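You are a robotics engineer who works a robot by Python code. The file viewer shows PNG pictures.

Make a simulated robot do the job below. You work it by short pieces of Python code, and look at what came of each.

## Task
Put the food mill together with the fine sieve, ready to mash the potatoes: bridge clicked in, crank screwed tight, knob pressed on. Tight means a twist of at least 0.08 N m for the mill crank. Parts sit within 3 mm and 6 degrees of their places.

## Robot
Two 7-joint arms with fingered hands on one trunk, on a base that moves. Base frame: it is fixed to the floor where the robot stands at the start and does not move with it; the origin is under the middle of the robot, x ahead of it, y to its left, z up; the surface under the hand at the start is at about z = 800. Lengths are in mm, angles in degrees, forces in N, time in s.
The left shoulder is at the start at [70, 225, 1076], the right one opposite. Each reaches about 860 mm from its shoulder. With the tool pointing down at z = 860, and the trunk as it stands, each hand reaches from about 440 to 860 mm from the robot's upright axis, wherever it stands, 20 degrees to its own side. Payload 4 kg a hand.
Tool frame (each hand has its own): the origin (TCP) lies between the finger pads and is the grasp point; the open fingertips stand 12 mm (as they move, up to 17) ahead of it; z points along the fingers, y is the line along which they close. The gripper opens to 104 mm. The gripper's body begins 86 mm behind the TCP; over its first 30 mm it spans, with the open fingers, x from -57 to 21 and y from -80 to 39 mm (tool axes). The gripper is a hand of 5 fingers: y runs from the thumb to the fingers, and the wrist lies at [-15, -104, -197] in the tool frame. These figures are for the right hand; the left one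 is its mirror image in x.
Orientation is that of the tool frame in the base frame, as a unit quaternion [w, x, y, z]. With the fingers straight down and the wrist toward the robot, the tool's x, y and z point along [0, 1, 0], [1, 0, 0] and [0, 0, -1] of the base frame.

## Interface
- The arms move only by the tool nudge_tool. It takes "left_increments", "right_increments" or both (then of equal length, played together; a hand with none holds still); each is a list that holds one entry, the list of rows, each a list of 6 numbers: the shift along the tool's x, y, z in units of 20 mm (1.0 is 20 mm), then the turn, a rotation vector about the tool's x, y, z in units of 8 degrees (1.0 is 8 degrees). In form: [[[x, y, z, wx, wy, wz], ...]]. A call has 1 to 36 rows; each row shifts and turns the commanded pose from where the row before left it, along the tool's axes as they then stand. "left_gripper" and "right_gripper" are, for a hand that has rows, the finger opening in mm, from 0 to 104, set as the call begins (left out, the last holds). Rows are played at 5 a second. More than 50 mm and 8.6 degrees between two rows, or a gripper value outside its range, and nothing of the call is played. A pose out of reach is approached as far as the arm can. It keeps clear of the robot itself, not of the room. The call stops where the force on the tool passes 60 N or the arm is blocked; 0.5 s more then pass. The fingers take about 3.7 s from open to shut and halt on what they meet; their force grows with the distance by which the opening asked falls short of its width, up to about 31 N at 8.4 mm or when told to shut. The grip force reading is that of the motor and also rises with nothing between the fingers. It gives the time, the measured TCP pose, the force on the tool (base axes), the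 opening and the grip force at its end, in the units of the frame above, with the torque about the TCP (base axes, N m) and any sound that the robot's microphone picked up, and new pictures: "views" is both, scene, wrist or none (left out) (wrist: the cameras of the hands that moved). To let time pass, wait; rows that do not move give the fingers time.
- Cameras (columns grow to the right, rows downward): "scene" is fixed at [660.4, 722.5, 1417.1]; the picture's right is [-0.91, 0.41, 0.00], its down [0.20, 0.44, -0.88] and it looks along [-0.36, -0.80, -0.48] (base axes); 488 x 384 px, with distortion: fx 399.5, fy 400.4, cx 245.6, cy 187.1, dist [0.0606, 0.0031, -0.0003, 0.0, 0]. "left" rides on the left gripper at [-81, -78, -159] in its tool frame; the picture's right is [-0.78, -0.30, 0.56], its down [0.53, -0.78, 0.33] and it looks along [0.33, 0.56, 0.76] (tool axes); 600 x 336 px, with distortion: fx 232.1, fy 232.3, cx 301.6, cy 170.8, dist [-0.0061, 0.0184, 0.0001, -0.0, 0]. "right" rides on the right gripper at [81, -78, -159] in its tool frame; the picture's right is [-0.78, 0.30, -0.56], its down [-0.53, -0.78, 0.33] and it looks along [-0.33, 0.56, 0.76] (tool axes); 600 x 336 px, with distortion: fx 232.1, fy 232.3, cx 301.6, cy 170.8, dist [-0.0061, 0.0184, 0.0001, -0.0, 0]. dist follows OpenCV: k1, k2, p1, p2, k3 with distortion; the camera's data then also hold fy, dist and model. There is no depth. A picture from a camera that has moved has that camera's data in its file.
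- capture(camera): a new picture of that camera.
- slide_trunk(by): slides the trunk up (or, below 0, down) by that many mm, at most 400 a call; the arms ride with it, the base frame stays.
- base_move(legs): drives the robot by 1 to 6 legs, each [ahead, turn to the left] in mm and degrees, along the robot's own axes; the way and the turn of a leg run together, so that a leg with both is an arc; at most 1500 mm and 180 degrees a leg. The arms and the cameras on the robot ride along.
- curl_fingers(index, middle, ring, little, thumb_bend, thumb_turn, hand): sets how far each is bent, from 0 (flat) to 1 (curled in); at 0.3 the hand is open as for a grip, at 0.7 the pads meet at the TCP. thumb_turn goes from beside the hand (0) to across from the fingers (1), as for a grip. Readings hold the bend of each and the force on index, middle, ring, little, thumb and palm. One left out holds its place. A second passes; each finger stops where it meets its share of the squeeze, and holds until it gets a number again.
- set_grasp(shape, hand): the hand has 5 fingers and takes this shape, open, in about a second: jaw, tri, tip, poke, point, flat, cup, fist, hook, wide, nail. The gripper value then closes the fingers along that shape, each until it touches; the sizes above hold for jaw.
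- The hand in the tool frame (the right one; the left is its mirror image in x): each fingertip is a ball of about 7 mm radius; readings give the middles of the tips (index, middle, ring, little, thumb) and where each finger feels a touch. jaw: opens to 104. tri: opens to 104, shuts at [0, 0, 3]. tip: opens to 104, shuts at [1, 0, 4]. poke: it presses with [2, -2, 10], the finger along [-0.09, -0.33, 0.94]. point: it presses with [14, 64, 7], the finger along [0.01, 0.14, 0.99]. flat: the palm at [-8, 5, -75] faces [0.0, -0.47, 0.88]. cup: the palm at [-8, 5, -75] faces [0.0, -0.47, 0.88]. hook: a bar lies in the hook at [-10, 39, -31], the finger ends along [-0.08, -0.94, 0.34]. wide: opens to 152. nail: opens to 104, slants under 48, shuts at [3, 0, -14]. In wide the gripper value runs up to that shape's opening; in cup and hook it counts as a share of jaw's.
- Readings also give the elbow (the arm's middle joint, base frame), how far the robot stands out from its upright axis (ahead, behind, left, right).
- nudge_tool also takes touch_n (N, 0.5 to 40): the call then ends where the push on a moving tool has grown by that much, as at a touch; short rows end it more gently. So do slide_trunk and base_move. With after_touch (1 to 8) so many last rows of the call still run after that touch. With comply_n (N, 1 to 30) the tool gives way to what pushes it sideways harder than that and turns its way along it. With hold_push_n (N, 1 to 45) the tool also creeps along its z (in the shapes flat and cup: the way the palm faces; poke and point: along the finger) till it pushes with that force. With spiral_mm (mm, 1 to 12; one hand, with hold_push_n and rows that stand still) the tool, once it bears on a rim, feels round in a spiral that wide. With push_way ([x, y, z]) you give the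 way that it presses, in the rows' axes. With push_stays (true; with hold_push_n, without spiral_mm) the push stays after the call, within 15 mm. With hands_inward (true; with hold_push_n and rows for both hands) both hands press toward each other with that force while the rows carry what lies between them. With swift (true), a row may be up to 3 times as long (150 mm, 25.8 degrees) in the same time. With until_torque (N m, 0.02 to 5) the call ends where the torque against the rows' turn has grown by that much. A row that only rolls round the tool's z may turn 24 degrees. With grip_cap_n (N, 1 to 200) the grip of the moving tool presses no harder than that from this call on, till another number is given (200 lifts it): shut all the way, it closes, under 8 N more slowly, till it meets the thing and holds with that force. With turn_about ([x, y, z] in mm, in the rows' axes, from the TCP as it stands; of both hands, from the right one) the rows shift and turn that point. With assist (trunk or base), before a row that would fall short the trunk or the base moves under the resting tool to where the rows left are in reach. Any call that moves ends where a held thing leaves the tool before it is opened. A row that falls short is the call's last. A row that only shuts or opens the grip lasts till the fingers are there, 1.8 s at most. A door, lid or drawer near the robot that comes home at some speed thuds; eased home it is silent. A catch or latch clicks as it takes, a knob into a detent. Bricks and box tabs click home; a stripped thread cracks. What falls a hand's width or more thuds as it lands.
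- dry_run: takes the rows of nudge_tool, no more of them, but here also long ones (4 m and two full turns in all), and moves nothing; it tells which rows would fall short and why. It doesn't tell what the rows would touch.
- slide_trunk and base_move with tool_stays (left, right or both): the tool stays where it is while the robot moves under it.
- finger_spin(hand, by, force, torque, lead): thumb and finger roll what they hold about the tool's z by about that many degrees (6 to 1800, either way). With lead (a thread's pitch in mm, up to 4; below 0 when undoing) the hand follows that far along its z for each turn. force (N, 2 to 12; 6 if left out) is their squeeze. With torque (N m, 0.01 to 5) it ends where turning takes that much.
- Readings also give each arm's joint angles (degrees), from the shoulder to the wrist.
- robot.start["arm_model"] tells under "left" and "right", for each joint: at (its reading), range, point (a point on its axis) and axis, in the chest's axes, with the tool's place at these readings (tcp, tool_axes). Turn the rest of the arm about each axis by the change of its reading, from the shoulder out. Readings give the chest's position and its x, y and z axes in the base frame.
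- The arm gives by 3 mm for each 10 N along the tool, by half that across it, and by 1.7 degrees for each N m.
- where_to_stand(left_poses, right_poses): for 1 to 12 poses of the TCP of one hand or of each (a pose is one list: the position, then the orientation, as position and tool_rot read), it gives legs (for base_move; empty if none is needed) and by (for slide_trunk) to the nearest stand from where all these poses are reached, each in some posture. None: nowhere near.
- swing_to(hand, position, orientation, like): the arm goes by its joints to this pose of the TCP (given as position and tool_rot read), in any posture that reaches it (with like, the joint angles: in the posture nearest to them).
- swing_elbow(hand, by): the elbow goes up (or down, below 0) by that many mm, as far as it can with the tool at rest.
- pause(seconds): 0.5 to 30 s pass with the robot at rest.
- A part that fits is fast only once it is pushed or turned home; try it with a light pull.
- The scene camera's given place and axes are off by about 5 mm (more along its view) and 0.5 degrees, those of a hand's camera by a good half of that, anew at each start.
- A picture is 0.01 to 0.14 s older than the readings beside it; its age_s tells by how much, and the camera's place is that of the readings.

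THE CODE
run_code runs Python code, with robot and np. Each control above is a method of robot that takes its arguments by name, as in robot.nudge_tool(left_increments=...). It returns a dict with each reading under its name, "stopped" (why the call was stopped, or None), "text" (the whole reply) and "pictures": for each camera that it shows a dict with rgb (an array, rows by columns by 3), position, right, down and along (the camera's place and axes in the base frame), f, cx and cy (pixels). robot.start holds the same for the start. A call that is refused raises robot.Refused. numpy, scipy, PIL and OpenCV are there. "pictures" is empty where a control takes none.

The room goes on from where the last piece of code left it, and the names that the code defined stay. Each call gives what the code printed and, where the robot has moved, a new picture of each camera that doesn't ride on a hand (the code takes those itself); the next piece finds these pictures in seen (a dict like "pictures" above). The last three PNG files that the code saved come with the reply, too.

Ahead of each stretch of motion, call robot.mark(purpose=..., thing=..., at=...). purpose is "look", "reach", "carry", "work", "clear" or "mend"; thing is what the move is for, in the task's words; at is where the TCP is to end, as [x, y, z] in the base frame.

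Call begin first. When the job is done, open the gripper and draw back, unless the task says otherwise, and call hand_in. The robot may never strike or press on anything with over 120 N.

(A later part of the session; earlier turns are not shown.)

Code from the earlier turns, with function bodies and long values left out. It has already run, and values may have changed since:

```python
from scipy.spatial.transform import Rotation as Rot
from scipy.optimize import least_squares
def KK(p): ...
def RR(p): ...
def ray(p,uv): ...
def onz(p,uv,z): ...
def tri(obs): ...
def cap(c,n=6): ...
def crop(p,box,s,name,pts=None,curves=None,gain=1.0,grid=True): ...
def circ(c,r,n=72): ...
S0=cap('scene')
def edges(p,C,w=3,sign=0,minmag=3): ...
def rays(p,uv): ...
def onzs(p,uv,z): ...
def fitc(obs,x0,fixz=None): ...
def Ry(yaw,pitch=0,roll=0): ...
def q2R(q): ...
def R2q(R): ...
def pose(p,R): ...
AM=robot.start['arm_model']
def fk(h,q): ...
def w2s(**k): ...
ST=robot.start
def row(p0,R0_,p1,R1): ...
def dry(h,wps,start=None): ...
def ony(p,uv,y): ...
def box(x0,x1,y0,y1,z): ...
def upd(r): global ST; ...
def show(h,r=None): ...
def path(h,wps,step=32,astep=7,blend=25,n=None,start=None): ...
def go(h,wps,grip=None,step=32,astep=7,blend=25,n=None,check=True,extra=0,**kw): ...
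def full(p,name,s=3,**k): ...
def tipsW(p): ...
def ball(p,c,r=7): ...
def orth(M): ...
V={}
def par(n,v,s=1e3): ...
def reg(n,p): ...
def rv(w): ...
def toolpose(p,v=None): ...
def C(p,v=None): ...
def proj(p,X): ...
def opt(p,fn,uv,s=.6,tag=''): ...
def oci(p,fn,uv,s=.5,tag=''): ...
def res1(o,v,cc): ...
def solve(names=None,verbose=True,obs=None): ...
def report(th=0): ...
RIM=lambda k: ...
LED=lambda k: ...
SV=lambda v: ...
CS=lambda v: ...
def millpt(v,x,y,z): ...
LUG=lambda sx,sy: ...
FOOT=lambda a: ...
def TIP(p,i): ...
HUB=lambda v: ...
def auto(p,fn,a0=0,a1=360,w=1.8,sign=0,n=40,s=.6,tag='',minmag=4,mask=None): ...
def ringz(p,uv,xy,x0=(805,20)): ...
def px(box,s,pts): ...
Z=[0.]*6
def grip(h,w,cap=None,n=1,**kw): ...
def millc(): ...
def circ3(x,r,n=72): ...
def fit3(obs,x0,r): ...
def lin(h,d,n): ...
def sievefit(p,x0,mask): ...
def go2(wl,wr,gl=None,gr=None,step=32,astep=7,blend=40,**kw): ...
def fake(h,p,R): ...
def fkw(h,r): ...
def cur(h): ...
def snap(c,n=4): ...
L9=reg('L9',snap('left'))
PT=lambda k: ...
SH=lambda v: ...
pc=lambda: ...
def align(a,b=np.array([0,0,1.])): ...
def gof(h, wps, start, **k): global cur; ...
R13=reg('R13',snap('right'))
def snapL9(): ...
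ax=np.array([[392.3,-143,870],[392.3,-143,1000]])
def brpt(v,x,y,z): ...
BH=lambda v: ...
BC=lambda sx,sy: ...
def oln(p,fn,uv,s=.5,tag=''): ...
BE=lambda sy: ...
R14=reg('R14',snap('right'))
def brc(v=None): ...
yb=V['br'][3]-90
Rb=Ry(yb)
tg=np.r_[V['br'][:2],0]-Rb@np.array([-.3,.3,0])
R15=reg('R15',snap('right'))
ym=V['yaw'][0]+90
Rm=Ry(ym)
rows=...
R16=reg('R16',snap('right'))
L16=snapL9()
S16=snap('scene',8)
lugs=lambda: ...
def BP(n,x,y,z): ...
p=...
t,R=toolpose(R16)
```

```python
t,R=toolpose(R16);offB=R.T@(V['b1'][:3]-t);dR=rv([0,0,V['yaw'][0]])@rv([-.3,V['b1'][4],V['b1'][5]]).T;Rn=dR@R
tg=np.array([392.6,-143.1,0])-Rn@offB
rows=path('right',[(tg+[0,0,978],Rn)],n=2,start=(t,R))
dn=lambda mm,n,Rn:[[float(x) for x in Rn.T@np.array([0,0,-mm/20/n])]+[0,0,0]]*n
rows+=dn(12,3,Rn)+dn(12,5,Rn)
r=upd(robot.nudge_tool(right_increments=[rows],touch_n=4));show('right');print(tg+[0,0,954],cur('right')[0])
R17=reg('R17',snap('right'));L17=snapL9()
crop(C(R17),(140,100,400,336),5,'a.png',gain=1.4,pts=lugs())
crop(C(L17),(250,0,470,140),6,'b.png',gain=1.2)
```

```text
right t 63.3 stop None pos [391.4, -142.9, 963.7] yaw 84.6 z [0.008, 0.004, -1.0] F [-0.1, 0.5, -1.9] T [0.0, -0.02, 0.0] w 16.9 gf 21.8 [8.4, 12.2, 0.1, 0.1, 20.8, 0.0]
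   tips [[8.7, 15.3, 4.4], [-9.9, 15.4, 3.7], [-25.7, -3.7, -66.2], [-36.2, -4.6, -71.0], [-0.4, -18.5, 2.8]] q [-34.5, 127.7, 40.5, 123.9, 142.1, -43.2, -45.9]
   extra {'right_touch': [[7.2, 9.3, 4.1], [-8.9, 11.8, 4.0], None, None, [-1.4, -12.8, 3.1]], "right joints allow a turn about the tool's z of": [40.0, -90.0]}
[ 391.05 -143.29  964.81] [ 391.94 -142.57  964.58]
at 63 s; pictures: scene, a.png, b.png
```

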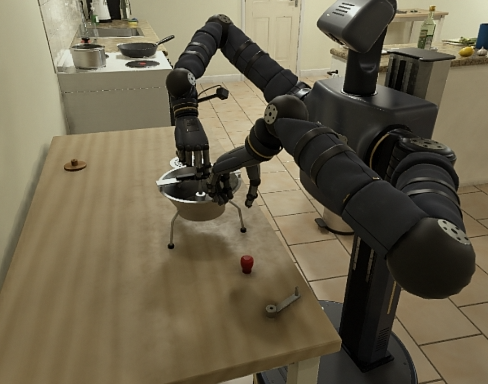

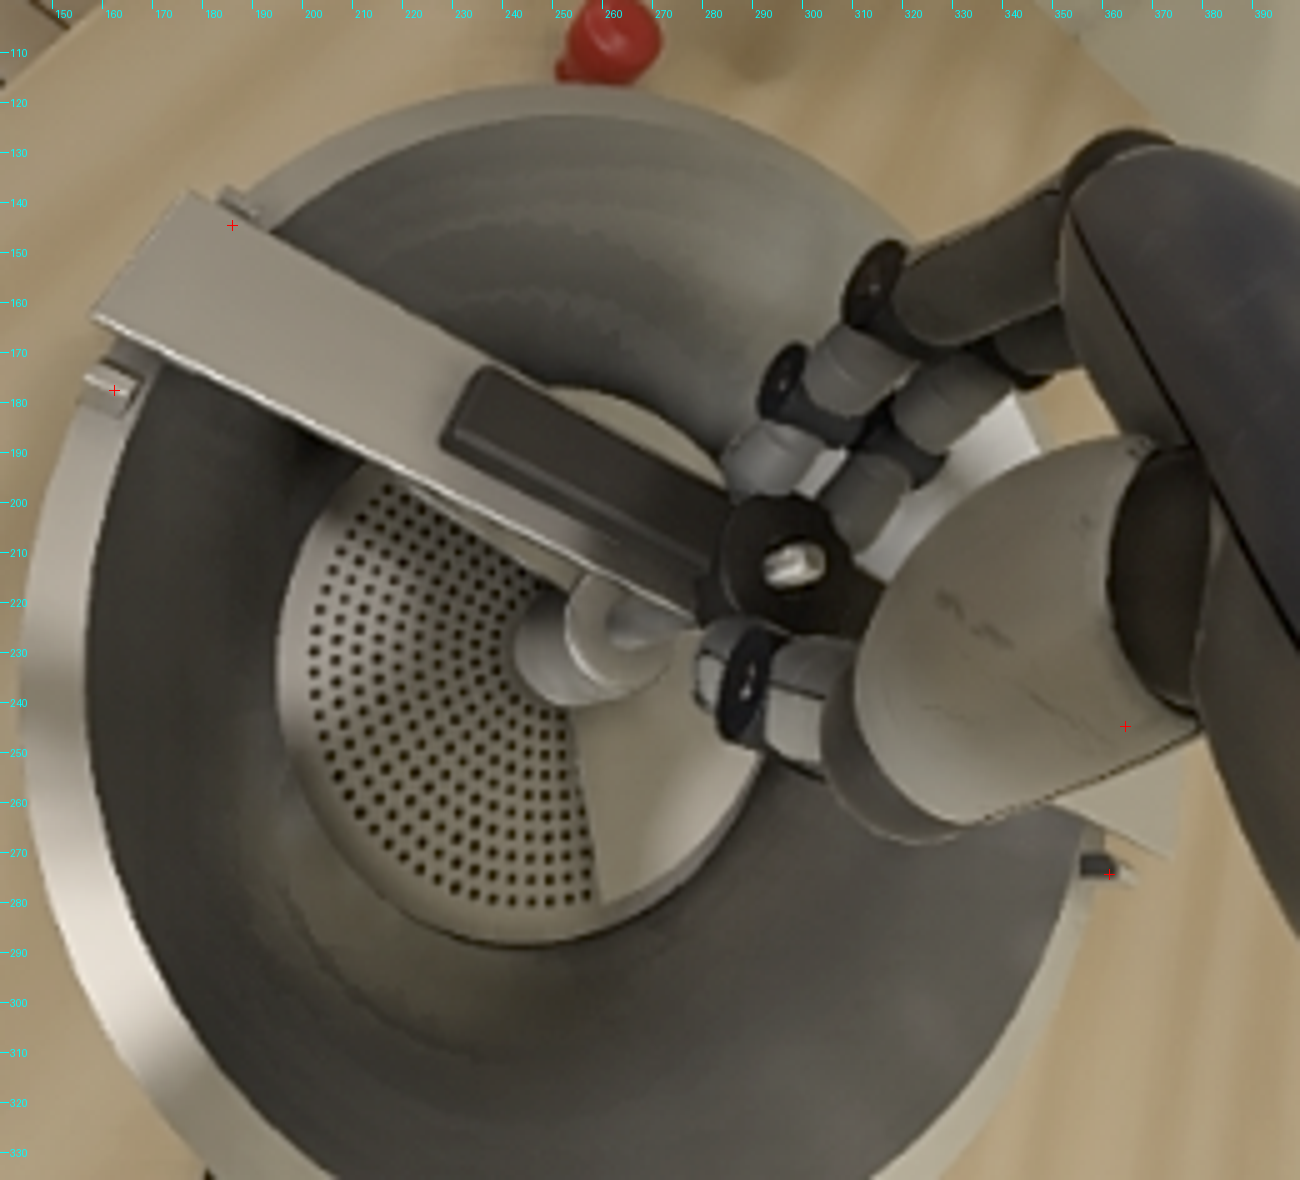

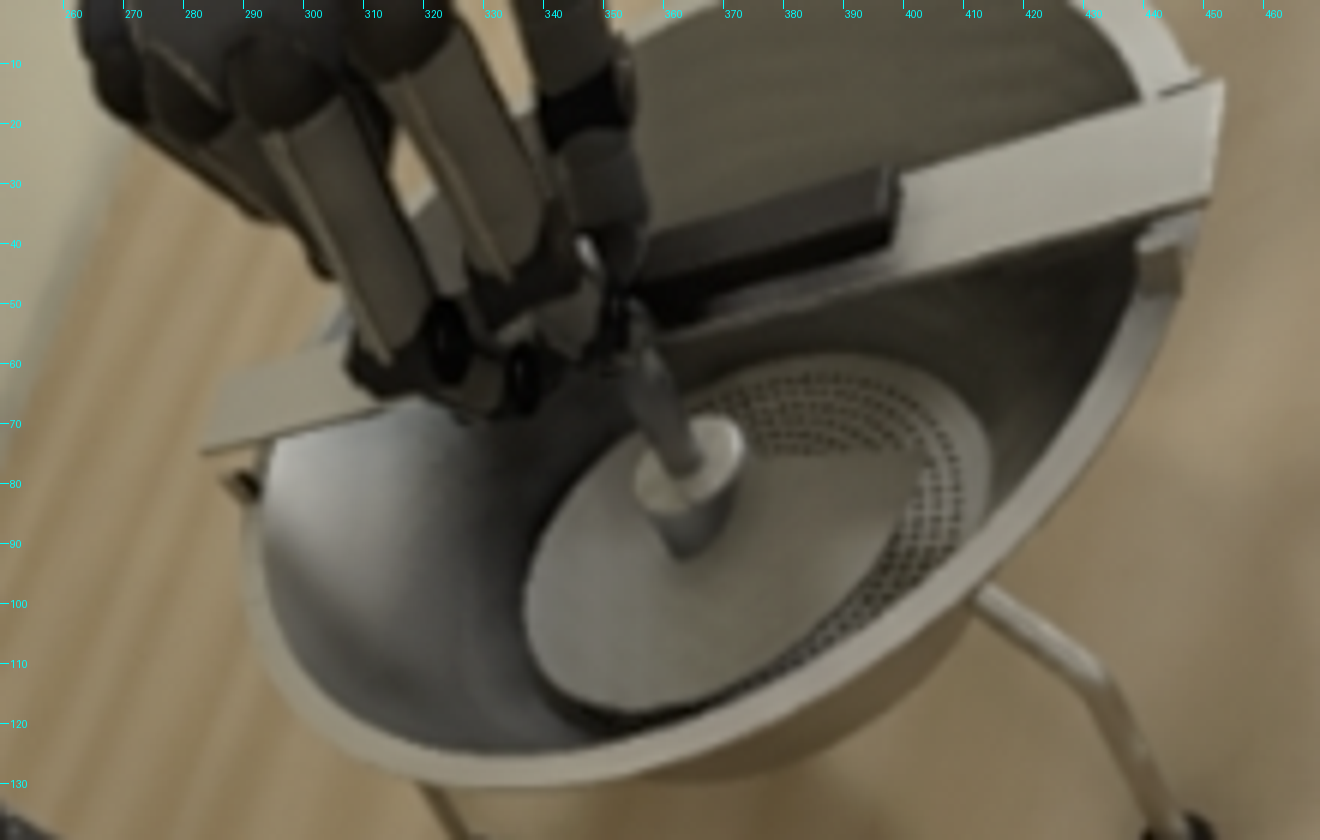

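```python
auto(R17,RIM(1),sign=1,tag='rimin',mask=lambda u,v:(u<200 and v>192) or (v>288) or (v<140 and u<300),n=60,w=2.5)
par('b2',[392.6,-143,954,0,0,-2.5])
for p,k,uv in [(R17,(-1,1,0),(177.5,137.7)),(R17,(-1,-1,0),(158.1,162.3)),(R17,(1,-1,0),(373.1,270.7)),(R17,(0,0,10.1),(297.9,212.5)),(L9,(1,1,0),(282.8,74.8)),(L9,(1,-1,0),(285.3,63.3)),(L9,(-1,1,0),(451.2,32.2)),(L9,(-1,-1,0),(453.3,13))]: opt(p,BP('b2',*k),uv,.6,'b2')
opt(L9,LUG(-1,-1),(446.3,16.5),1.2,'lug');opt(L9,LUG(-1,1),(442.5,42.3),1.2,'lug');opt(L9,LUG(1,1),(289.6,80),1,'lug');opt(L9,LUG(1,-1),(294.3,63.3),1,'lug')
solve(verbose=['mill','yaw','b2','d_R17','lug'])
```

```text
mill [ 392.84 -143.54] +- [0.32 0.29]
yaw [-2.5] +- [0.13]
lug [100.91  15.59   5.68] +- [0.22 0.21 0.5 ]
d_R17 [ 0.3  -0.26 -0.14 -0.02 -0.04  0.01] +- [0.27 0.28 0.31 0.1  0.1  0.1 ]
b2 [ 393.25 -142.32  953.43    0.41   -0.5    -2.41] +- [0.44 0.42 0.75 1.63 0.26 0.18]
at 63 s; pictures: none, as the robot has not moved
```

```python
rows=lin('right',[-.4,-1,-2],1)+lin('right',[0,0,-13.5],9)
r=upd(robot.nudge_tool(right_increments=[rows],touch_n=5));show('right');print(cur('right')[0])
R18=reg('R18',snap('right'));L18=snapL9()
crop(C(R18),(140,100,400,336),5,'a.png',gain=1.4)
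crop(C(L18),(250,0,470,140),6,'b.png',gain=1.2)
```

```text
right t 65.9 stop stopped in row 10 (right hand): the force on the tool changed by as much as was asked; the commanded pose now lies on the row's line, as far along as the tool got pos [392.4, -141.9, 953.3] yaw 84.6 z [0.008, 0.002, -1.0] F [-1.7, 1.4, -1.8] T [-0.03, 0.07, -0.05] w 16.8 gf 21.9 [8.7, 12.5, 0.0, 0.0, 20.3, 0.1]
   tips [[7.9, 14.1, 3.6], [-9.9, 15.4, 3.7], [-25.7, -3.7, -66.2], [-36.2, -4.6, -71.0], [-0.9, -18.0, 2.8]] q [-35.8, 127.6, 39.7, 124.4, 140.8, -41.8, -46.2]
   extra {'right_touch': [[5.6, 11.8, 4.6], [-8.7, 10.2, 4.0], None, None, [-2.3, -13.9, 3.2]], "right joints allow a turn about the tool's z of": [30.0, -90.0], 'heard': 'snap', 'stopped in row 10 (right hand)': "the force on the tool changed by as much as was asked; the commanded pose now lies on the row's line, as far along as the tool got"}
[ 392.05 -143.33  953.44]
at 66 s; pictures: scene, a.png, b.png
```

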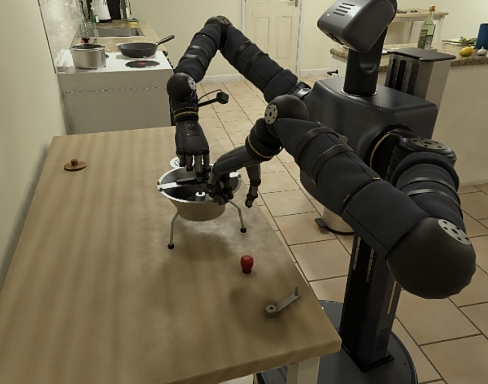

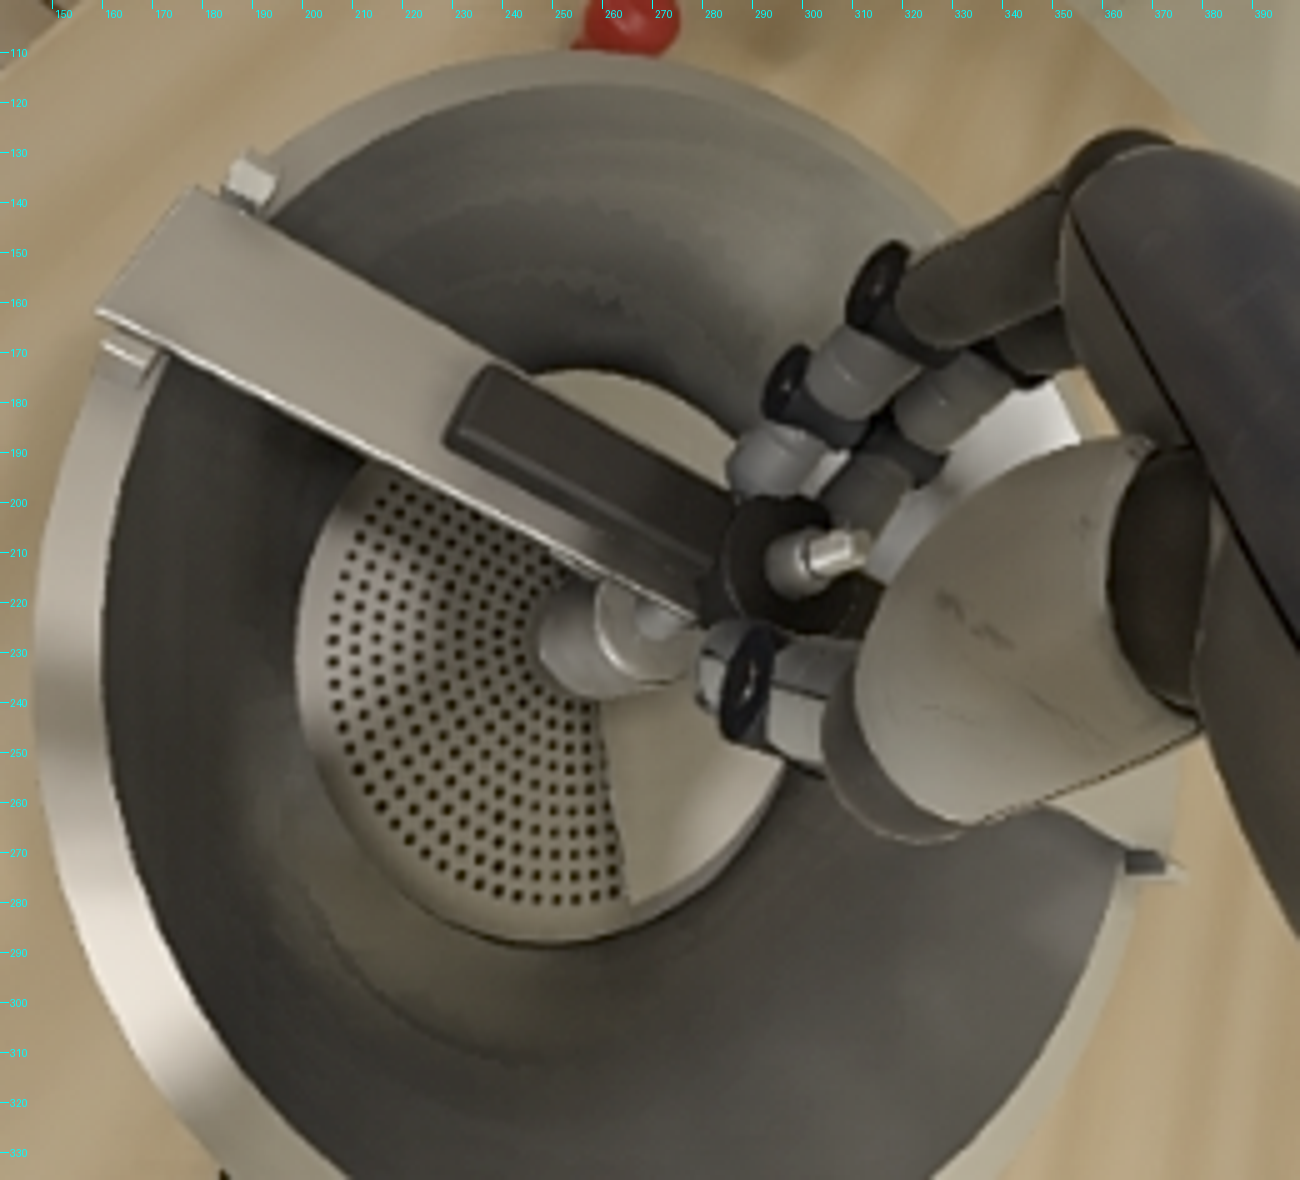

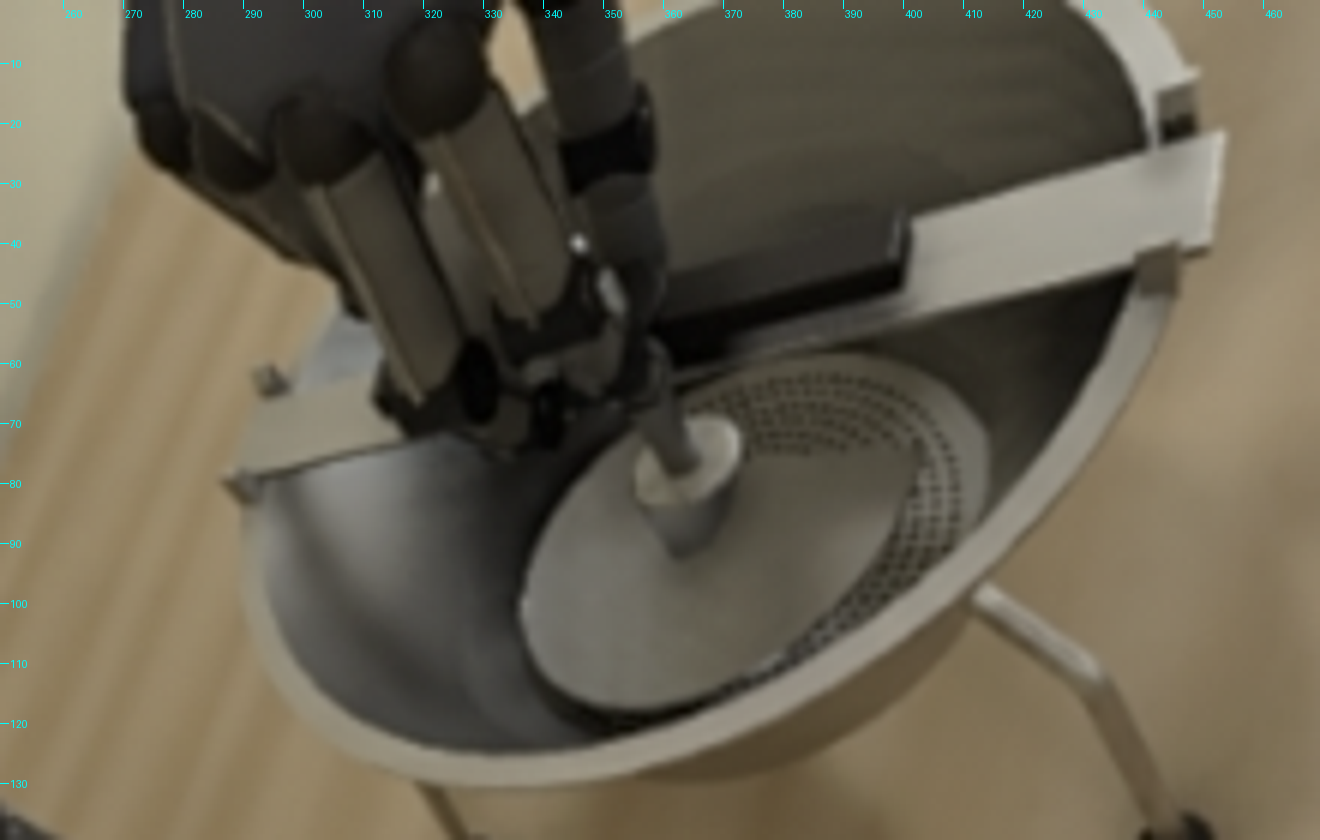

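```python
robot.mark(purpose='work',thing='bridge',at=[392,-143,953])
r=upd(robot.nudge_tool(right_increments=[lin('right',[0,0,-4.5],3)+[Z]*2]));show('right');print(cur('right')[0])
r=upd(robot.nudge_tool(right_increments=[lin('right',[0,0,5.7],3)+[Z]*3]));show('right');print(cur('right')[0])
L19=snapL9();crop(C(L19),(250,0,470,160),6,'b.png',gain=1.2)
```

```text
right t 66.9 stop None pos [391.6, -142.5, 952.2] yaw 84.6 z [0.012, 0.003, -1.0] F [-3.1, -0.3, 7.0] T [-0.08, 0.02, -0.04] w 16.7 gf 22.0 [9.2, 12.5, 0.1, 0.0, 21.7, 0.0]
   tips [[7.6, 14.2, 2.7], [-9.9, 15.4, 3.7], [-25.7, -3.7, -66.2], [-36.2, -4.6, -71.0], [-0.9, -18.0, 2.8]] q [-36.0, 127.6, 39.7, 124.5, 140.6, -41.4, -46.1]
   extra {'left_mean force': [0.18, -0.05, 0.27], 'right_mean force': [-2.82, 0.05, 6.55], 'right_touch': [[6.5, 10.0, 2.8], [-9.0, 10.8, 4.2], None, None, [-3.1, -13.1, 2.7]], "right joints allow a turn about the tool's z of": [30.0, -90.0]}
[ 391.77 -141.94  951.97]
right t 68.2 stop None pos [392.6, -143.7, 953.1] yaw 84.7 z [0.01, -0.0, -1.0] F [-3.1, 0.4, -4.4] T [-0.02, 0.02, -0.03] w 16.6 gf 21.9 [8.5, 11.8, 0.0, 0.0, 20.3, 0.1]
   tips [[8.6, 14.7, 3.4], [-9.9, 15.4, 3.7], [-25.7, -3.7, -66.2], [-36.2, -4.6, -71.0], [-0.9, -18.0, 2.8]] q [-35.8, 127.6, 39.8, 124.3, 140.8, -41.9, -46.0]
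   extra {'left_mean force': [0.3, 0.14, -0.11], 'right_mean force': [-1.93, 0.34, -3.14], 'right_touch': [[6.8, 8.6, 4.1], [-8.3, 10.6, 3.1], None, None, [-1.6, -14.3, 3.1]], "right joints allow a turn about the tool's z of": [30.0, -90.0]}
[ 392.49 -143.52  953.74]
at 68 s; pictures: scene, b.png
```

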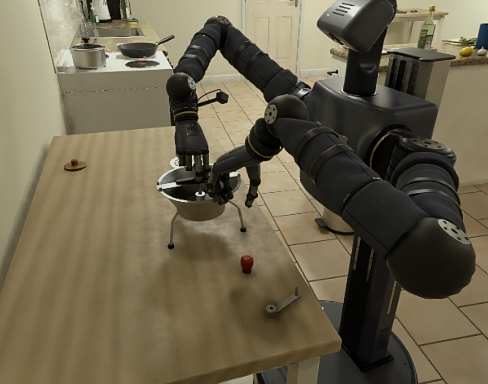

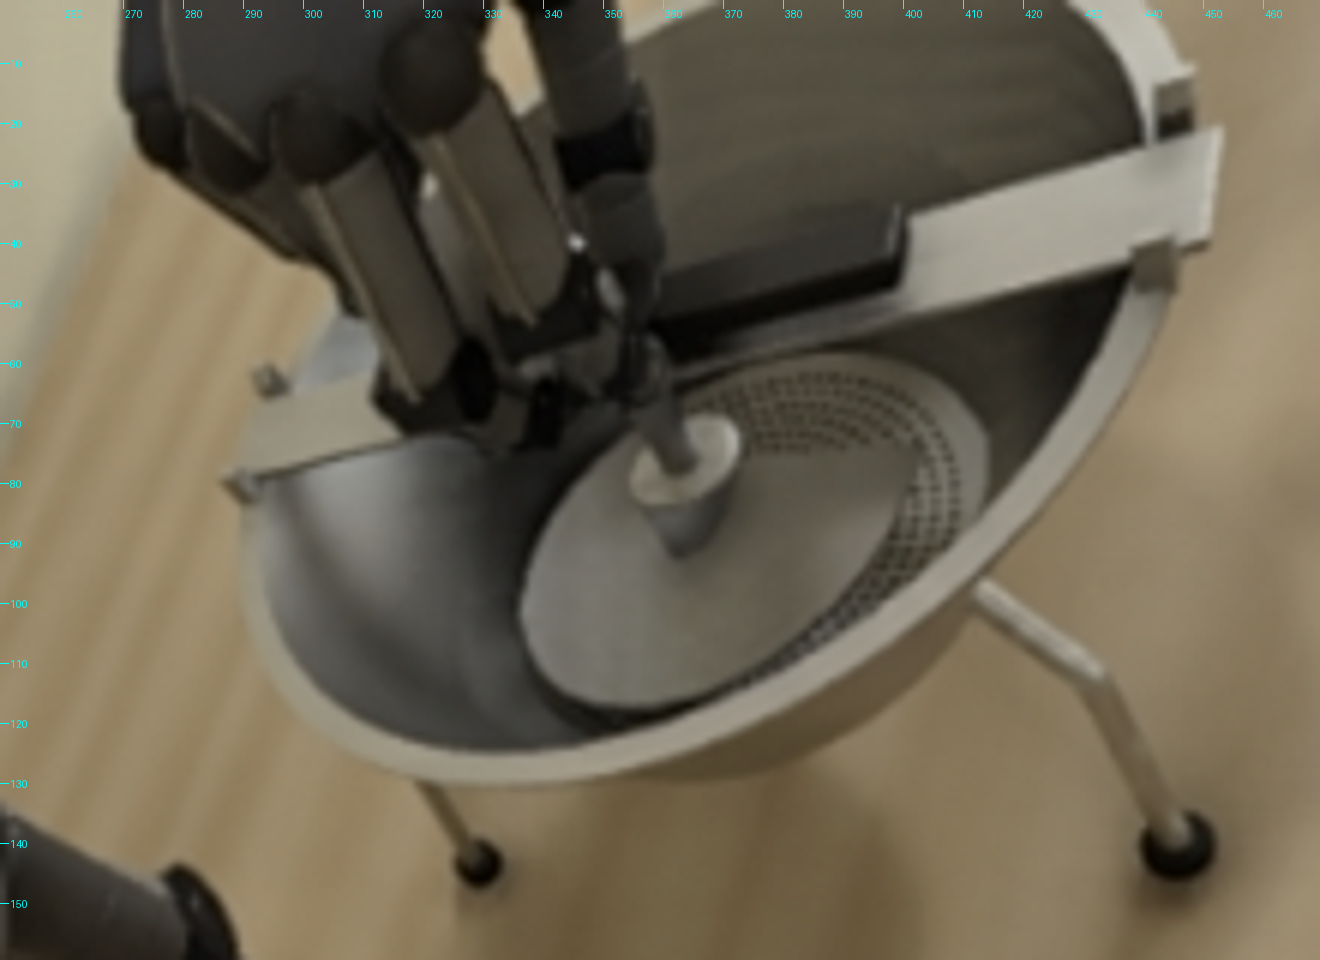

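```python
ck=V['ck'];arm=V['cp']-V['ck'];ya=np.degrees(np.arctan2(arm[1],arm[0]));yc=ya+90;print(ya,yc,np.linalg.norm(arm[:2]))
for y0 in (yc,yc+20):
  for ys in (30,60,90,120):
    w=[((368,190,900),Ry(y0)),((*ck[:2],813),Ry(y0)),((*ck[:2],950),Ry(y0)),((390,0,1030),Ry((y0+ys)/2)),((393,-143,1030),Ry(ys)),((393,-143,985),Ry(ys))]
    yy=list(np.arange(ys-20,-181,-20))
    w+=[((393,-143,985),Ry(y)) for y in yy]
    print(y0,ys,dict(zip(range(7,30),yy)).__repr__().replace('np.int64',''));print('   ',dry('left',w)['text'].split('\n')[0][:420])
for p_,y in (((400,-375,1000),70),((400,-375,1000),50)):
    print(proj(fake('right',p_,Ry(y)),[[393,-143,970],[393,-143,1000],[393,-143,870]]))
```

```text
-163.25830458397772 -73.25830458397772 75.09544625495575
-73.25830458397772 30 {7: (10), 8: (-10), 9: (-30), 10: (-50), 11: (-70), 12: (-90), 13: (-110), 14: (-130), 15: (-150), 16: (-170)}
    left hand would fall short: row 1, 2, 3, 4, 12, 13, 14, 15, 16 (row 1: joint 7 at its end (1 is at the shoulder); short by 73.0 mm and 9.0 degrees; another posture of the arm reaches the last pose; with assist the robot looks for a place from which the rows are in reach)
-73.25830458397772 60 {7: (40), 8: (20), 9: (0), 10: (-20), 11: (-40), 12: (-60), 13: (-80), 14: (-100), 15: (-120), 16: (-140), 17: (-160), 18: (-180)}
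    left hand would fall short: row 1, 2, 3, 4, 5, 6, 7, 14, 15, 16, 17, 18 (row 1: joint 7 at its end (1 is at the shoulder); short by 73.0 mm and 9.0 degrees; another posture of the arm reaches the last pose; with assist the robot looks for a place from which the rows are in reach)
-73.25830458397772 90 {7: (70), 8: (50), 9: (30), 10: (10), 11: (-10), 12: (-30), 13: (-50), 14: (-70), 15: (-90), 16: (-110), 17: (-130), 18: (-150), 19: (-170)}
    left hand would fall short: row 1, 2, 3, 4, 5, 6, 7, 8, 15, 16, 17, 18, 19 (row 1: joint 7 at its end (1 is at the shoulder); short by 73.0 mm and 9.0 degrees; another posture of the arm reaches the last pose; with assist the robot looks for a place from which the rows are in reach)
-73.25830458397772 120 {7: (100), 8: (80), 9: (60), 10: (40), 11: (20), 12: (0), 13: (-20), 14: (-40), 15: (-60), 16: (-80), 17: (-100), 18: (-120), 19: (-140), 20: (-160), 21: (-180)}
    left hand would fall short: row 1, 2, 3, 4, 5, 6, 7, 8, 9, 10, 17, 18, 19, 20, 21 (row 1: joint 7 at its end (1 is at the shoulder); short by 73.0 mm and 9.0 degrees; another posture of the arm reaches the last pose; with assist the robot looks for a place from which the rows are in reach)
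-53.25830458397772 30 {7: (10), 8: (-10), 9: (-30), 10: (-50), 11: (-70), 12: (-90), 13: (-110), 14: (-130), 15: (-150), 16: (-170)}
    left hand would fall short: row 3, 12, 13, 14, 15, 16 (row 3: joint 3, 7 at its end (1 is at the shoulder); short by 69.0 mm and 0.0 degrees; another posture of the arm reaches the last pose; with assist the robot looks for a place from which the rows are in reach)
-53.25830458397772 60 {7: (40), 8: (20), 9: (0), 10: (-20), 11: (-40), 12: (-60), 13: (-80), 14: (-100), 15: (-120), 16: (-140), 17: (-160), 18: (-180)}
    left hand would fall short: row 3, 5, 6, 7, 14, 15, 16, 17, 18 (row 3: joint 3, 7 at its end (1 is at the shoulder); short by 69.0 mm and 0.0 degrees; another posture of the arm reaches the last pose; with assist the robot looks for a place from which the rows are in reach)
-53.25830458397772 90 {7: (70), 8: (50), 9: (30), 10: (10), 11: (-10), 12: (-30), 13: (-50), 14: (-70), 15: (-90), 16: (-110), 17: (-130), 18: (-150), 19: (-170)}
    left hand would fall short: row 3, 5, 6, 7, 8, 15, 16, 17, 18, 19 (row 3: joint 3, 7 at its end (1 is at the shoulder); short by 69.0 mm and 0.0 degrees; another posture of the arm reaches the last pose; with assist the robot looks for a place from which the rows are in reach)
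-53.25830458397772 120 {7: (100), 8: (80), 9: (60), 10: (40), 11: (20), 12: (0), 13: (-20), 14: (-40), 15: (-60), 16: (-80), 17: (-100), 18: (-120), 19: (-140), 20: (-160), 21: (-180)}
    left hand would fall short: row 3, 5, 6, 7, 8, 9, 10, 17, 18, 19, 20, 21 (row 3: joint 3, 7 at its end (1 is at the shoulder); short by 69.0 mm and 0.0 degrees; another posture of the arm reaches the last pose; with assist the robot looks for a place from which the rows are in reach)
[[283.65  43.14]
 [295.86  24.67]
 [253.41  88.71]]
[[221.93  16.5 ]
 [230.53  -8.42]
 [201.5   74.59]]
at 68 s; pictures: scene
```

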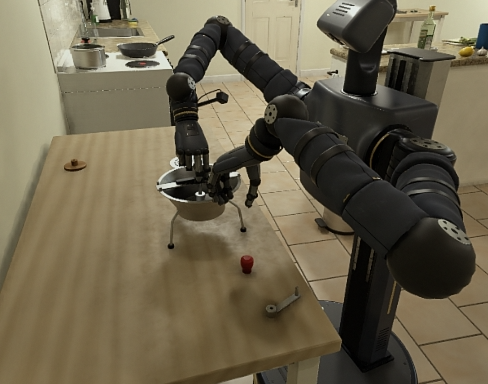

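```python
def dryp(h,wps):
    p,R=cur(h);rows=[]
    for p1,R1 in wps: rows.append(row(p,R,p1,R1));p,R=np.array(p1,float),R1
    return robot.dry_run(**{h+'_increments':[rows]})['text'].split('\n')[0][:260]
for y0 in (-73,-65,-58,-50,-40,-20):
    print(y0,dryp('left',[((372,160,900),Ry(y0)),((*ck[:2],850),Ry(y0)),((*ck[:2],813),Ry(y0)),((*ck[:2],850),Ry(y0)),((420,140,940),Ry(y0+15)),((420,0,1020),Ry(-10)),((393,-143,1020),Ry(35)),((393,-143,985),Ry(35)),((393,-143,985),Ry(-25)),((393,-143,985),Ry(-70)),((393,-143,985),Ry(-80))]))
yy=[110,130,150,170,180,170,130,90,50,30,10,-10,-30,-50,-70,-90,-110,-130]
print(dict(zip(range(2,30),yy)));print(dryp('right',[((393,-143,985),Ry(88))]+[((393,-143,985),Ry(y)) for y in yy]))
def ik(h,p,R,q0,ch=np.array([.3,-.2,1076.7])):
    rg=np.array(AM[h]['range'])
    def f(q):
        t,Rq,_=fk(h,q);m=np.minimum(q-rg[:,0],rg[:,1]-q)
        return np.r_[t+ch-p,3*np.degrees(Rot.from_matrix(orth(Rq)@R.T).as_rotvec()),.03*np.maximum(0,25-m),.002*(q-q0)]
    s=least_squares(f,np.clip(q0,rg[:,0]+.1,rg[:,1]-.1),bounds=(rg[:,0],rg[:,1]));return s.x,np.linalg.norm(s.fun[:6]),fk(h,s.x)[2][3]+ch
for y0 in (-73,-58,-45): print(y0,ik('left',np.r_[ck[:2],813],Ry(y0),np.array(ST['left_joint angles'])))
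```

```text
-73 left hand would fall short: row 1, 2, 3, 4, 5 (row 1: joint 7 at its end (1 is at the shoulder); short by 54.0 mm and 7.0 degrees; another posture of the arm reaches the last pose; with assist the robot looks for a place from which the rows are in reach)
-65 left hand would fall short: row 1, 2, 3, 4, 5 (row 1: joint 7 at its end (1 is at the shoulder); short by 24.0 mm and 2.0 degrees; another posture of the arm reaches the last pose; with assist the robot looks for a place from which the rows are in reach)
-58 left hand would fall short: row 2, 3, 4, 7 (row 2: joint 3, 7 at its end (1 is at the shoulder); short by 35.0 mm and 1.0 degrees; another posture of the arm reaches the last pose; with assist the robot looks for a place from which the rows are in reach)
-50 every row is in reach
-40 left hand would fall short: row 1, 2 (row 1: joint 4 at its end (1 is at the shoulder); short by 9.0 mm and 1.0 degrees; another posture of the arm reaches the last pose; with assist the robot looks for a place from which the rows are in reach)
-20 left hand would fall short: row 1, 2, 3, 4, 5 (row 1: joint 4 at its end (1 is at the shoulder); short by 52.0 mm and 14.0 degrees; another posture of the arm reaches the last pose; with assist the robot looks for a place from which the rows are in reach)
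{2: 110, 3: 130, 4: 150, 5: 170, 6: 180, 7: 170, 8: 130, 9: 90, 10: 50, 11: 30, 12: 10, 13: -10, 14: -30, 15: -50, 16: -70, 17: -90, 18: -110, 19: -130}
right hand would fall short: row 15, 16, 17, 18, 19 (row 15: joint 1, 2, 6 at its end (1 is at the shoulder); short by 2.0 mm and 3.0 degrees; another posture of the arm reaches the last pose; with assist the robot looks for a place from which the rows are in 
-73 (array([ 126.15,   66.25, -147.  ,  139.16, -110.  ,   31.37, -172.  ]), np.float64(33.93676882235334), array([ 195.39,  522.65, 1147.5 ]))
-58 (array([ 127.19,   73.69, -147.  ,  138.15, -105.23,   32.54, -172.  ]), np.float64(4.994175984061383), array([ 162.4 ,  538.65, 1125.72]))
-45 (array([ 104.92,   80.01, -122.79,  141.52, -118.21,   42.14, -154.5 ]), np.float64(0.005264115526609623), array([ 144.23,  547.07, 1085.29]))
at 68 s; pictures: scene
```

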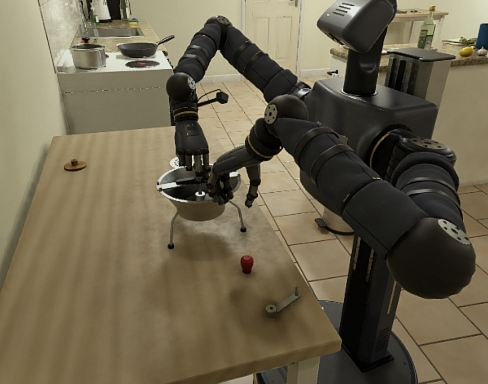

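```python
yr=ya+270;print(yr)
q=ik('right',np.r_[ck[:2],813],Ry(yr),np.array(ST['right_joint angles']));print(q)
print(ik('right',np.array([380,50,1020]),Ry(yr),q[0]))
print(ik('right',np.array([393,-143,990]),Ry(178),np.array(ST['right_joint angles'])))
for p_,y in (((640,90,1000),-85),((640,90,1000),-100),((640,90,980),-115),((620,60,980),-105),((660,40,980),-110)):
    f=fake('left',p_,Ry(y));print(p_,y,f['position'],proj(f,[[393,-143,970],[393,-143,1000],[393,-143,870],[365,205,815]]).ravel(),dryp('left',[(p_,Ry(y))])[:120],ik('left',np.array(p_),Ry(y),np.array(ST['left_joint angles'])))
```

```text
106.74169541602228
(array([-66.  , 147.  ,  57.17, 128.9 , 109.47,  -6.3 , -27.8 ]), np.float64(188.0366098171086), array([ 335.81, -390.59, 1183.26]))
(array([-66.  , 147.  ,  86.16, 112.61, 130.88, -51.51, -32.97]), np.float64(28.300401178752626), array([ 333.52, -387.94, 1192.63]))
(array([ -61.25,  147.  ,   70.73,   97.72,  146.06, -102.06, -116.55]), np.float64(0.022972500170434597), array([ 325.05, -388.84, 1209.14]))
(640, 90, 1000) -85 [ 552.45  162.01 1159.21] [ 466.04  -91.1   468.2  -135.73  464.65    1.28  962.01  288.68] left hand would fall short: row 1 (row 1: joint 7 at its end (1 is at the shoulder); short by 182.0 mm and 21.0 degrees; (array([ 124.99,   33.13, -123.51,  100.12,  -90.02,   28.75, -172.  ]), np.float64(110.70033107555398), array([ 310.29,  391.45, 1231.4 ]))
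(640, 90, 1000) -100 [ 574.07  182.22 1159.21] [378.39 -47.66 370.92 -75.95 397.01  18.94 777.71 159.2 ] left hand would fall short: row 1 (row 1: joint 7 at its end (1 is at the shoulder); short by 197.0 mm and 34.0 degrees; (array([  99.69,    0.11, -147.  ,    2.  , -164.  , -105.9 ,  -89.07]), np.float64(36.96379772753465), array([ 398.29,  214.73, 1115.88]))
(640, 90, 980) -115 [ 600.19  196.14 1139.21] [310.99 -22.8  299.06 -45.34 340.94  32.73 661.43  82.23] left hand would fall short: row 1 (row 1: joint 7 at its end (1 is at the shoulder); short by 209.0 mm and 48.0 degrees; (array([  97.75,   -0.34, -147.  ,    2.  , -164.  , -109.45, -101.27]), np.float64(37.594878134520044), array([ 399.34,  212.17, 1104.75]))
(620, 60, 980) -105 [ 562.36  157.61 1139.21] [353.55 -34.95 343.35 -63.01 378.28  30.75 820.07 163.43] left hand would fall short: row 1 (row 1: joint 7 at its end (1 is at the shoulder); short by 182.0 mm and 37.0 degrees; (array([ 115.08,    8.36, -147.  ,   44.11, -164.  ,  -81.13,  -98.25]), np.float64(37.01205678836852), array([ 374.38,  262.23, 1200.68]))
(660, 40, 980) -110 [ 611.09  142.26 1139.21] [366.15 -52.8  357.09 -83.41 388.23  17.8  963.02  87.06] left hand would fall short: row 1 (row 1: joint 7 at its end (1 is at the shoulder); short by 220.0 mm and 42.0 degrees; (array([ 100.  ,   -3.16, -147.  ,    6.98, -164.  ,  -99.11,  -96.47]), np.float64(34.47277152105252), array([ 396.97,  195.96, 1117.47]))
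at 68 s; pictures: scene
```

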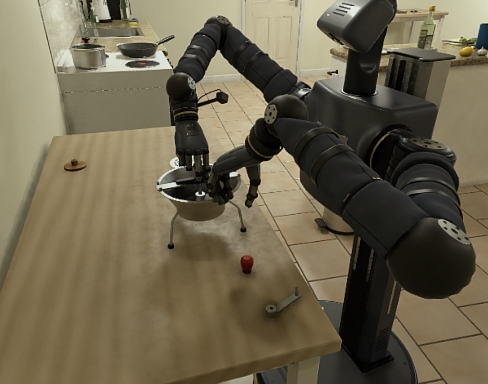

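```python
for dz in (0,80,150):
    ch=np.array([.3,-.2,1076.7+dz]);q=np.array(ST['left_joint angles'])
    print('dz',dz)
    for p_,y in (((372,160,900),-50),((*ck[:2],850),-50),((*ck[:2],813),-50),((420,0,1020),-10),((393,-143,985),20),((393,-143,985),45),((393,-143,985),70),((393,-143,985),0),((393,-143,985),-60),((393,-143,985),-80),((393,-143,985),-95)):
        q,e,el=ik('left',np.array(p_,float),Ry(y),q,ch);print('  ',np.array(p_),y,q.round(0),round(e,1))
```

```text
dz 0
   [372 160 900] -50 [ 124.   69. -122.  142.  -98.   47. -154.] 0.0
   [364.81 205.33 850.  ] -50 [ 114.   81. -123.  141. -103.   45. -167.] 0.0
   [364.81 205.33 813.  ] -50 [ 106.   80. -124.  140. -112.   40. -164.] 0.0
   [ 420    0 1020] -10 [ 133.   23. -104.  122.  -92.   72.  -89.] 0.0
   [ 393 -143  985] 20 [127. -13. -99.  96. -85.  92. -56.] 0.0
   [ 393 -143  985] 45 [ 133.  -21. -105.   84.  -68.   96.  -42.] 0.0
   [ 393 -143  985] 70 [120. -23. -98.  72. -71. 115. -21.] 3.7
   [ 393 -143  985] 0 [119.  -6. -92. 103. -98.  90. -70.] 0.0
   [ 393 -143  985] -60 [ 106.   10.  -86.  109.  -98.   63. -135.] 0.0
   [ 393 -143  985] -80 [  97.   11.  -78.  104.  -90.   65. -164.] 0.0
   [ 393 -143  985] -95 [  93.   10.  -74.  104.  -90.   68. -172.] 24.8
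dz 80
   [372 160 900] -50 [ 104.   69. -120.  141. -120.   42. -148.] 0.0
   [364.81 205.33 850.  ] -50 [  98.   77. -125.  137. -123.   35. -159.] 0.0
   [364.81 205.33 813.  ] -50 [  90.   75. -125.  134. -133.   31. -154.] 0.0
   [ 420    0 1020] -10 [ 115.   23. -101.  127. -109.   79.  -81.] 0.0
   [ 393 -143  985] 20 [ 115.  -15. -102.   99.  -97.   93.  -49.] 0.0
   [ 393 -143  985] 45 [ 119.  -22. -107.   87.  -80.   97.  -34.] 0.0
   [ 393 -143  985] 70 [105. -23. -98.  76. -82. 115. -15.] 4.5
   [ 393 -143  985] 0 [ 107.   -8.  -97.  106. -110.   91.  -65.] 0.0
   [ 393 -143  985] -60 [ 102.   10.  -96.  112. -109.   56. -129.] 0.0
   [ 393 -143  985] -80 [ 104.   11.  -99.  107.  -90.   45. -161.] 0.0
   [ 393 -143  985] -95 [ 100.   11.  -95.  107.  -90.   47. -172.] 21.6
dz 150
   [372 160 900] -50 [  77.   68. -107.  136. -134.   41. -147.] 0.0
   [364.81 205.33 850.  ] -50 [  82.   72. -122.  130. -141.   28. -149.] 0.0
   [364.81 205.33 813.  ] -50 [  64.   71. -109.  125. -145.   27. -150.] 0.0
   [ 420    0 1020] -10 [  92.   23.  -94.  128. -127.   90.  -84.] 0.0
   [ 393 -143  985] 20 [ 102.  -16. -106.   98. -108.   95.  -45.] 0.0
   [ 393 -143  985] 45 [ 105.  -23. -108.   86.  -92.  100.  -29.] 0.0
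   [ 393 -143  985] 70 [  92.  -23. -100.   76.  -93.  115.  -13.] 5.4
   [ 393 -143  985] 0 [  96.   -9. -102.  106. -121.   92.  -63.] 0.0
   [ 393 -143  985] -60 [  98.    8. -106.  111. -120.   49. -122.] 0.0
   [ 393 -143  985] -80 [ 114.    2. -122.  106.  -91.   20. -152.] 0.0
   [ 393 -143  985] -95 [ 104.    7. -113.  106.  -90.   29. -172.] 17.0
at 68 s; pictures: none, as the robot has not moved
```

```python
robot.mark(purpose='clear',thing='bridge',at=[392,-143,1023])
r=upd(robot.nudge_tool(right_increments=[lin('right',[0,0,-1],1)+[Z]*3],right_gripper=40));show('right')
if ST['right_finger forces'][4]<.5:
    r=upd(robot.slide_trunk(by=70));show('right')
R20=reg('R20',snap('right'));L20=reg('L20',snap('left'))
crop(C(R20),(140,100,400,336),5,'a.png',gain=1.4,curves=millc()[:2]+[ax])
full(C(L20),'b.png',gain=1.2,curves=millc()[:2]+[ax],pts=[V['ck'],V['cp'],V['kn']])
```

```text
right t 69.5 stop None pos [392.9, -143.8, 953.1] yaw 84.7 z [0.012, 0.001, -1.0] F [0.9, -1.6, -0.2] T [0.04, -0.01, -0.01] w 40.2 gf 0.0 [0.0, 0.0, 0.0, 0.0, 0.1, 0.0]
   tips [[8.3, 27.2, 3.6], [-8.7, 26.9, 4.5], [-25.0, -6.2, -58.7], [-37.0, -9.2, -64.5], [-0.4, -29.1, 3.1]] q [-35.9, 127.5, 39.9, 124.3, 140.8, -41.9, -46.2]
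   extra {'left_mean force': [-0.05, 0.06, 0.06], 'right_mean force': [-0.37, 0.06, -0.34], "right joints allow a turn about the tool's z of": [30.0, -90.0]}
right t 70.9 stop None pos [392.4, -143.2, 1023.7] yaw 84.7 z [0.01, 0.002, -1.0] F [-0.3, 0.6, -1.0] T [0.0, -0.02, 0.02] w 40.0 gf 0.0 [0.0, 0.0, 0.1, 0.0, 0.0, 0.0]
   tips [[8.3, 27.2, 3.6], [-8.7, 26.9, 4.5], [-25.3, -7.2, -56.7], [-36.8, -8.2, -62.4], [-0.5, -28.5, 3.1]] q [-35.8, 127.7, 39.6, 124.3, 140.9, -41.6, -46.3]
at 71 s; pictures: scene, a.png, b.png
```

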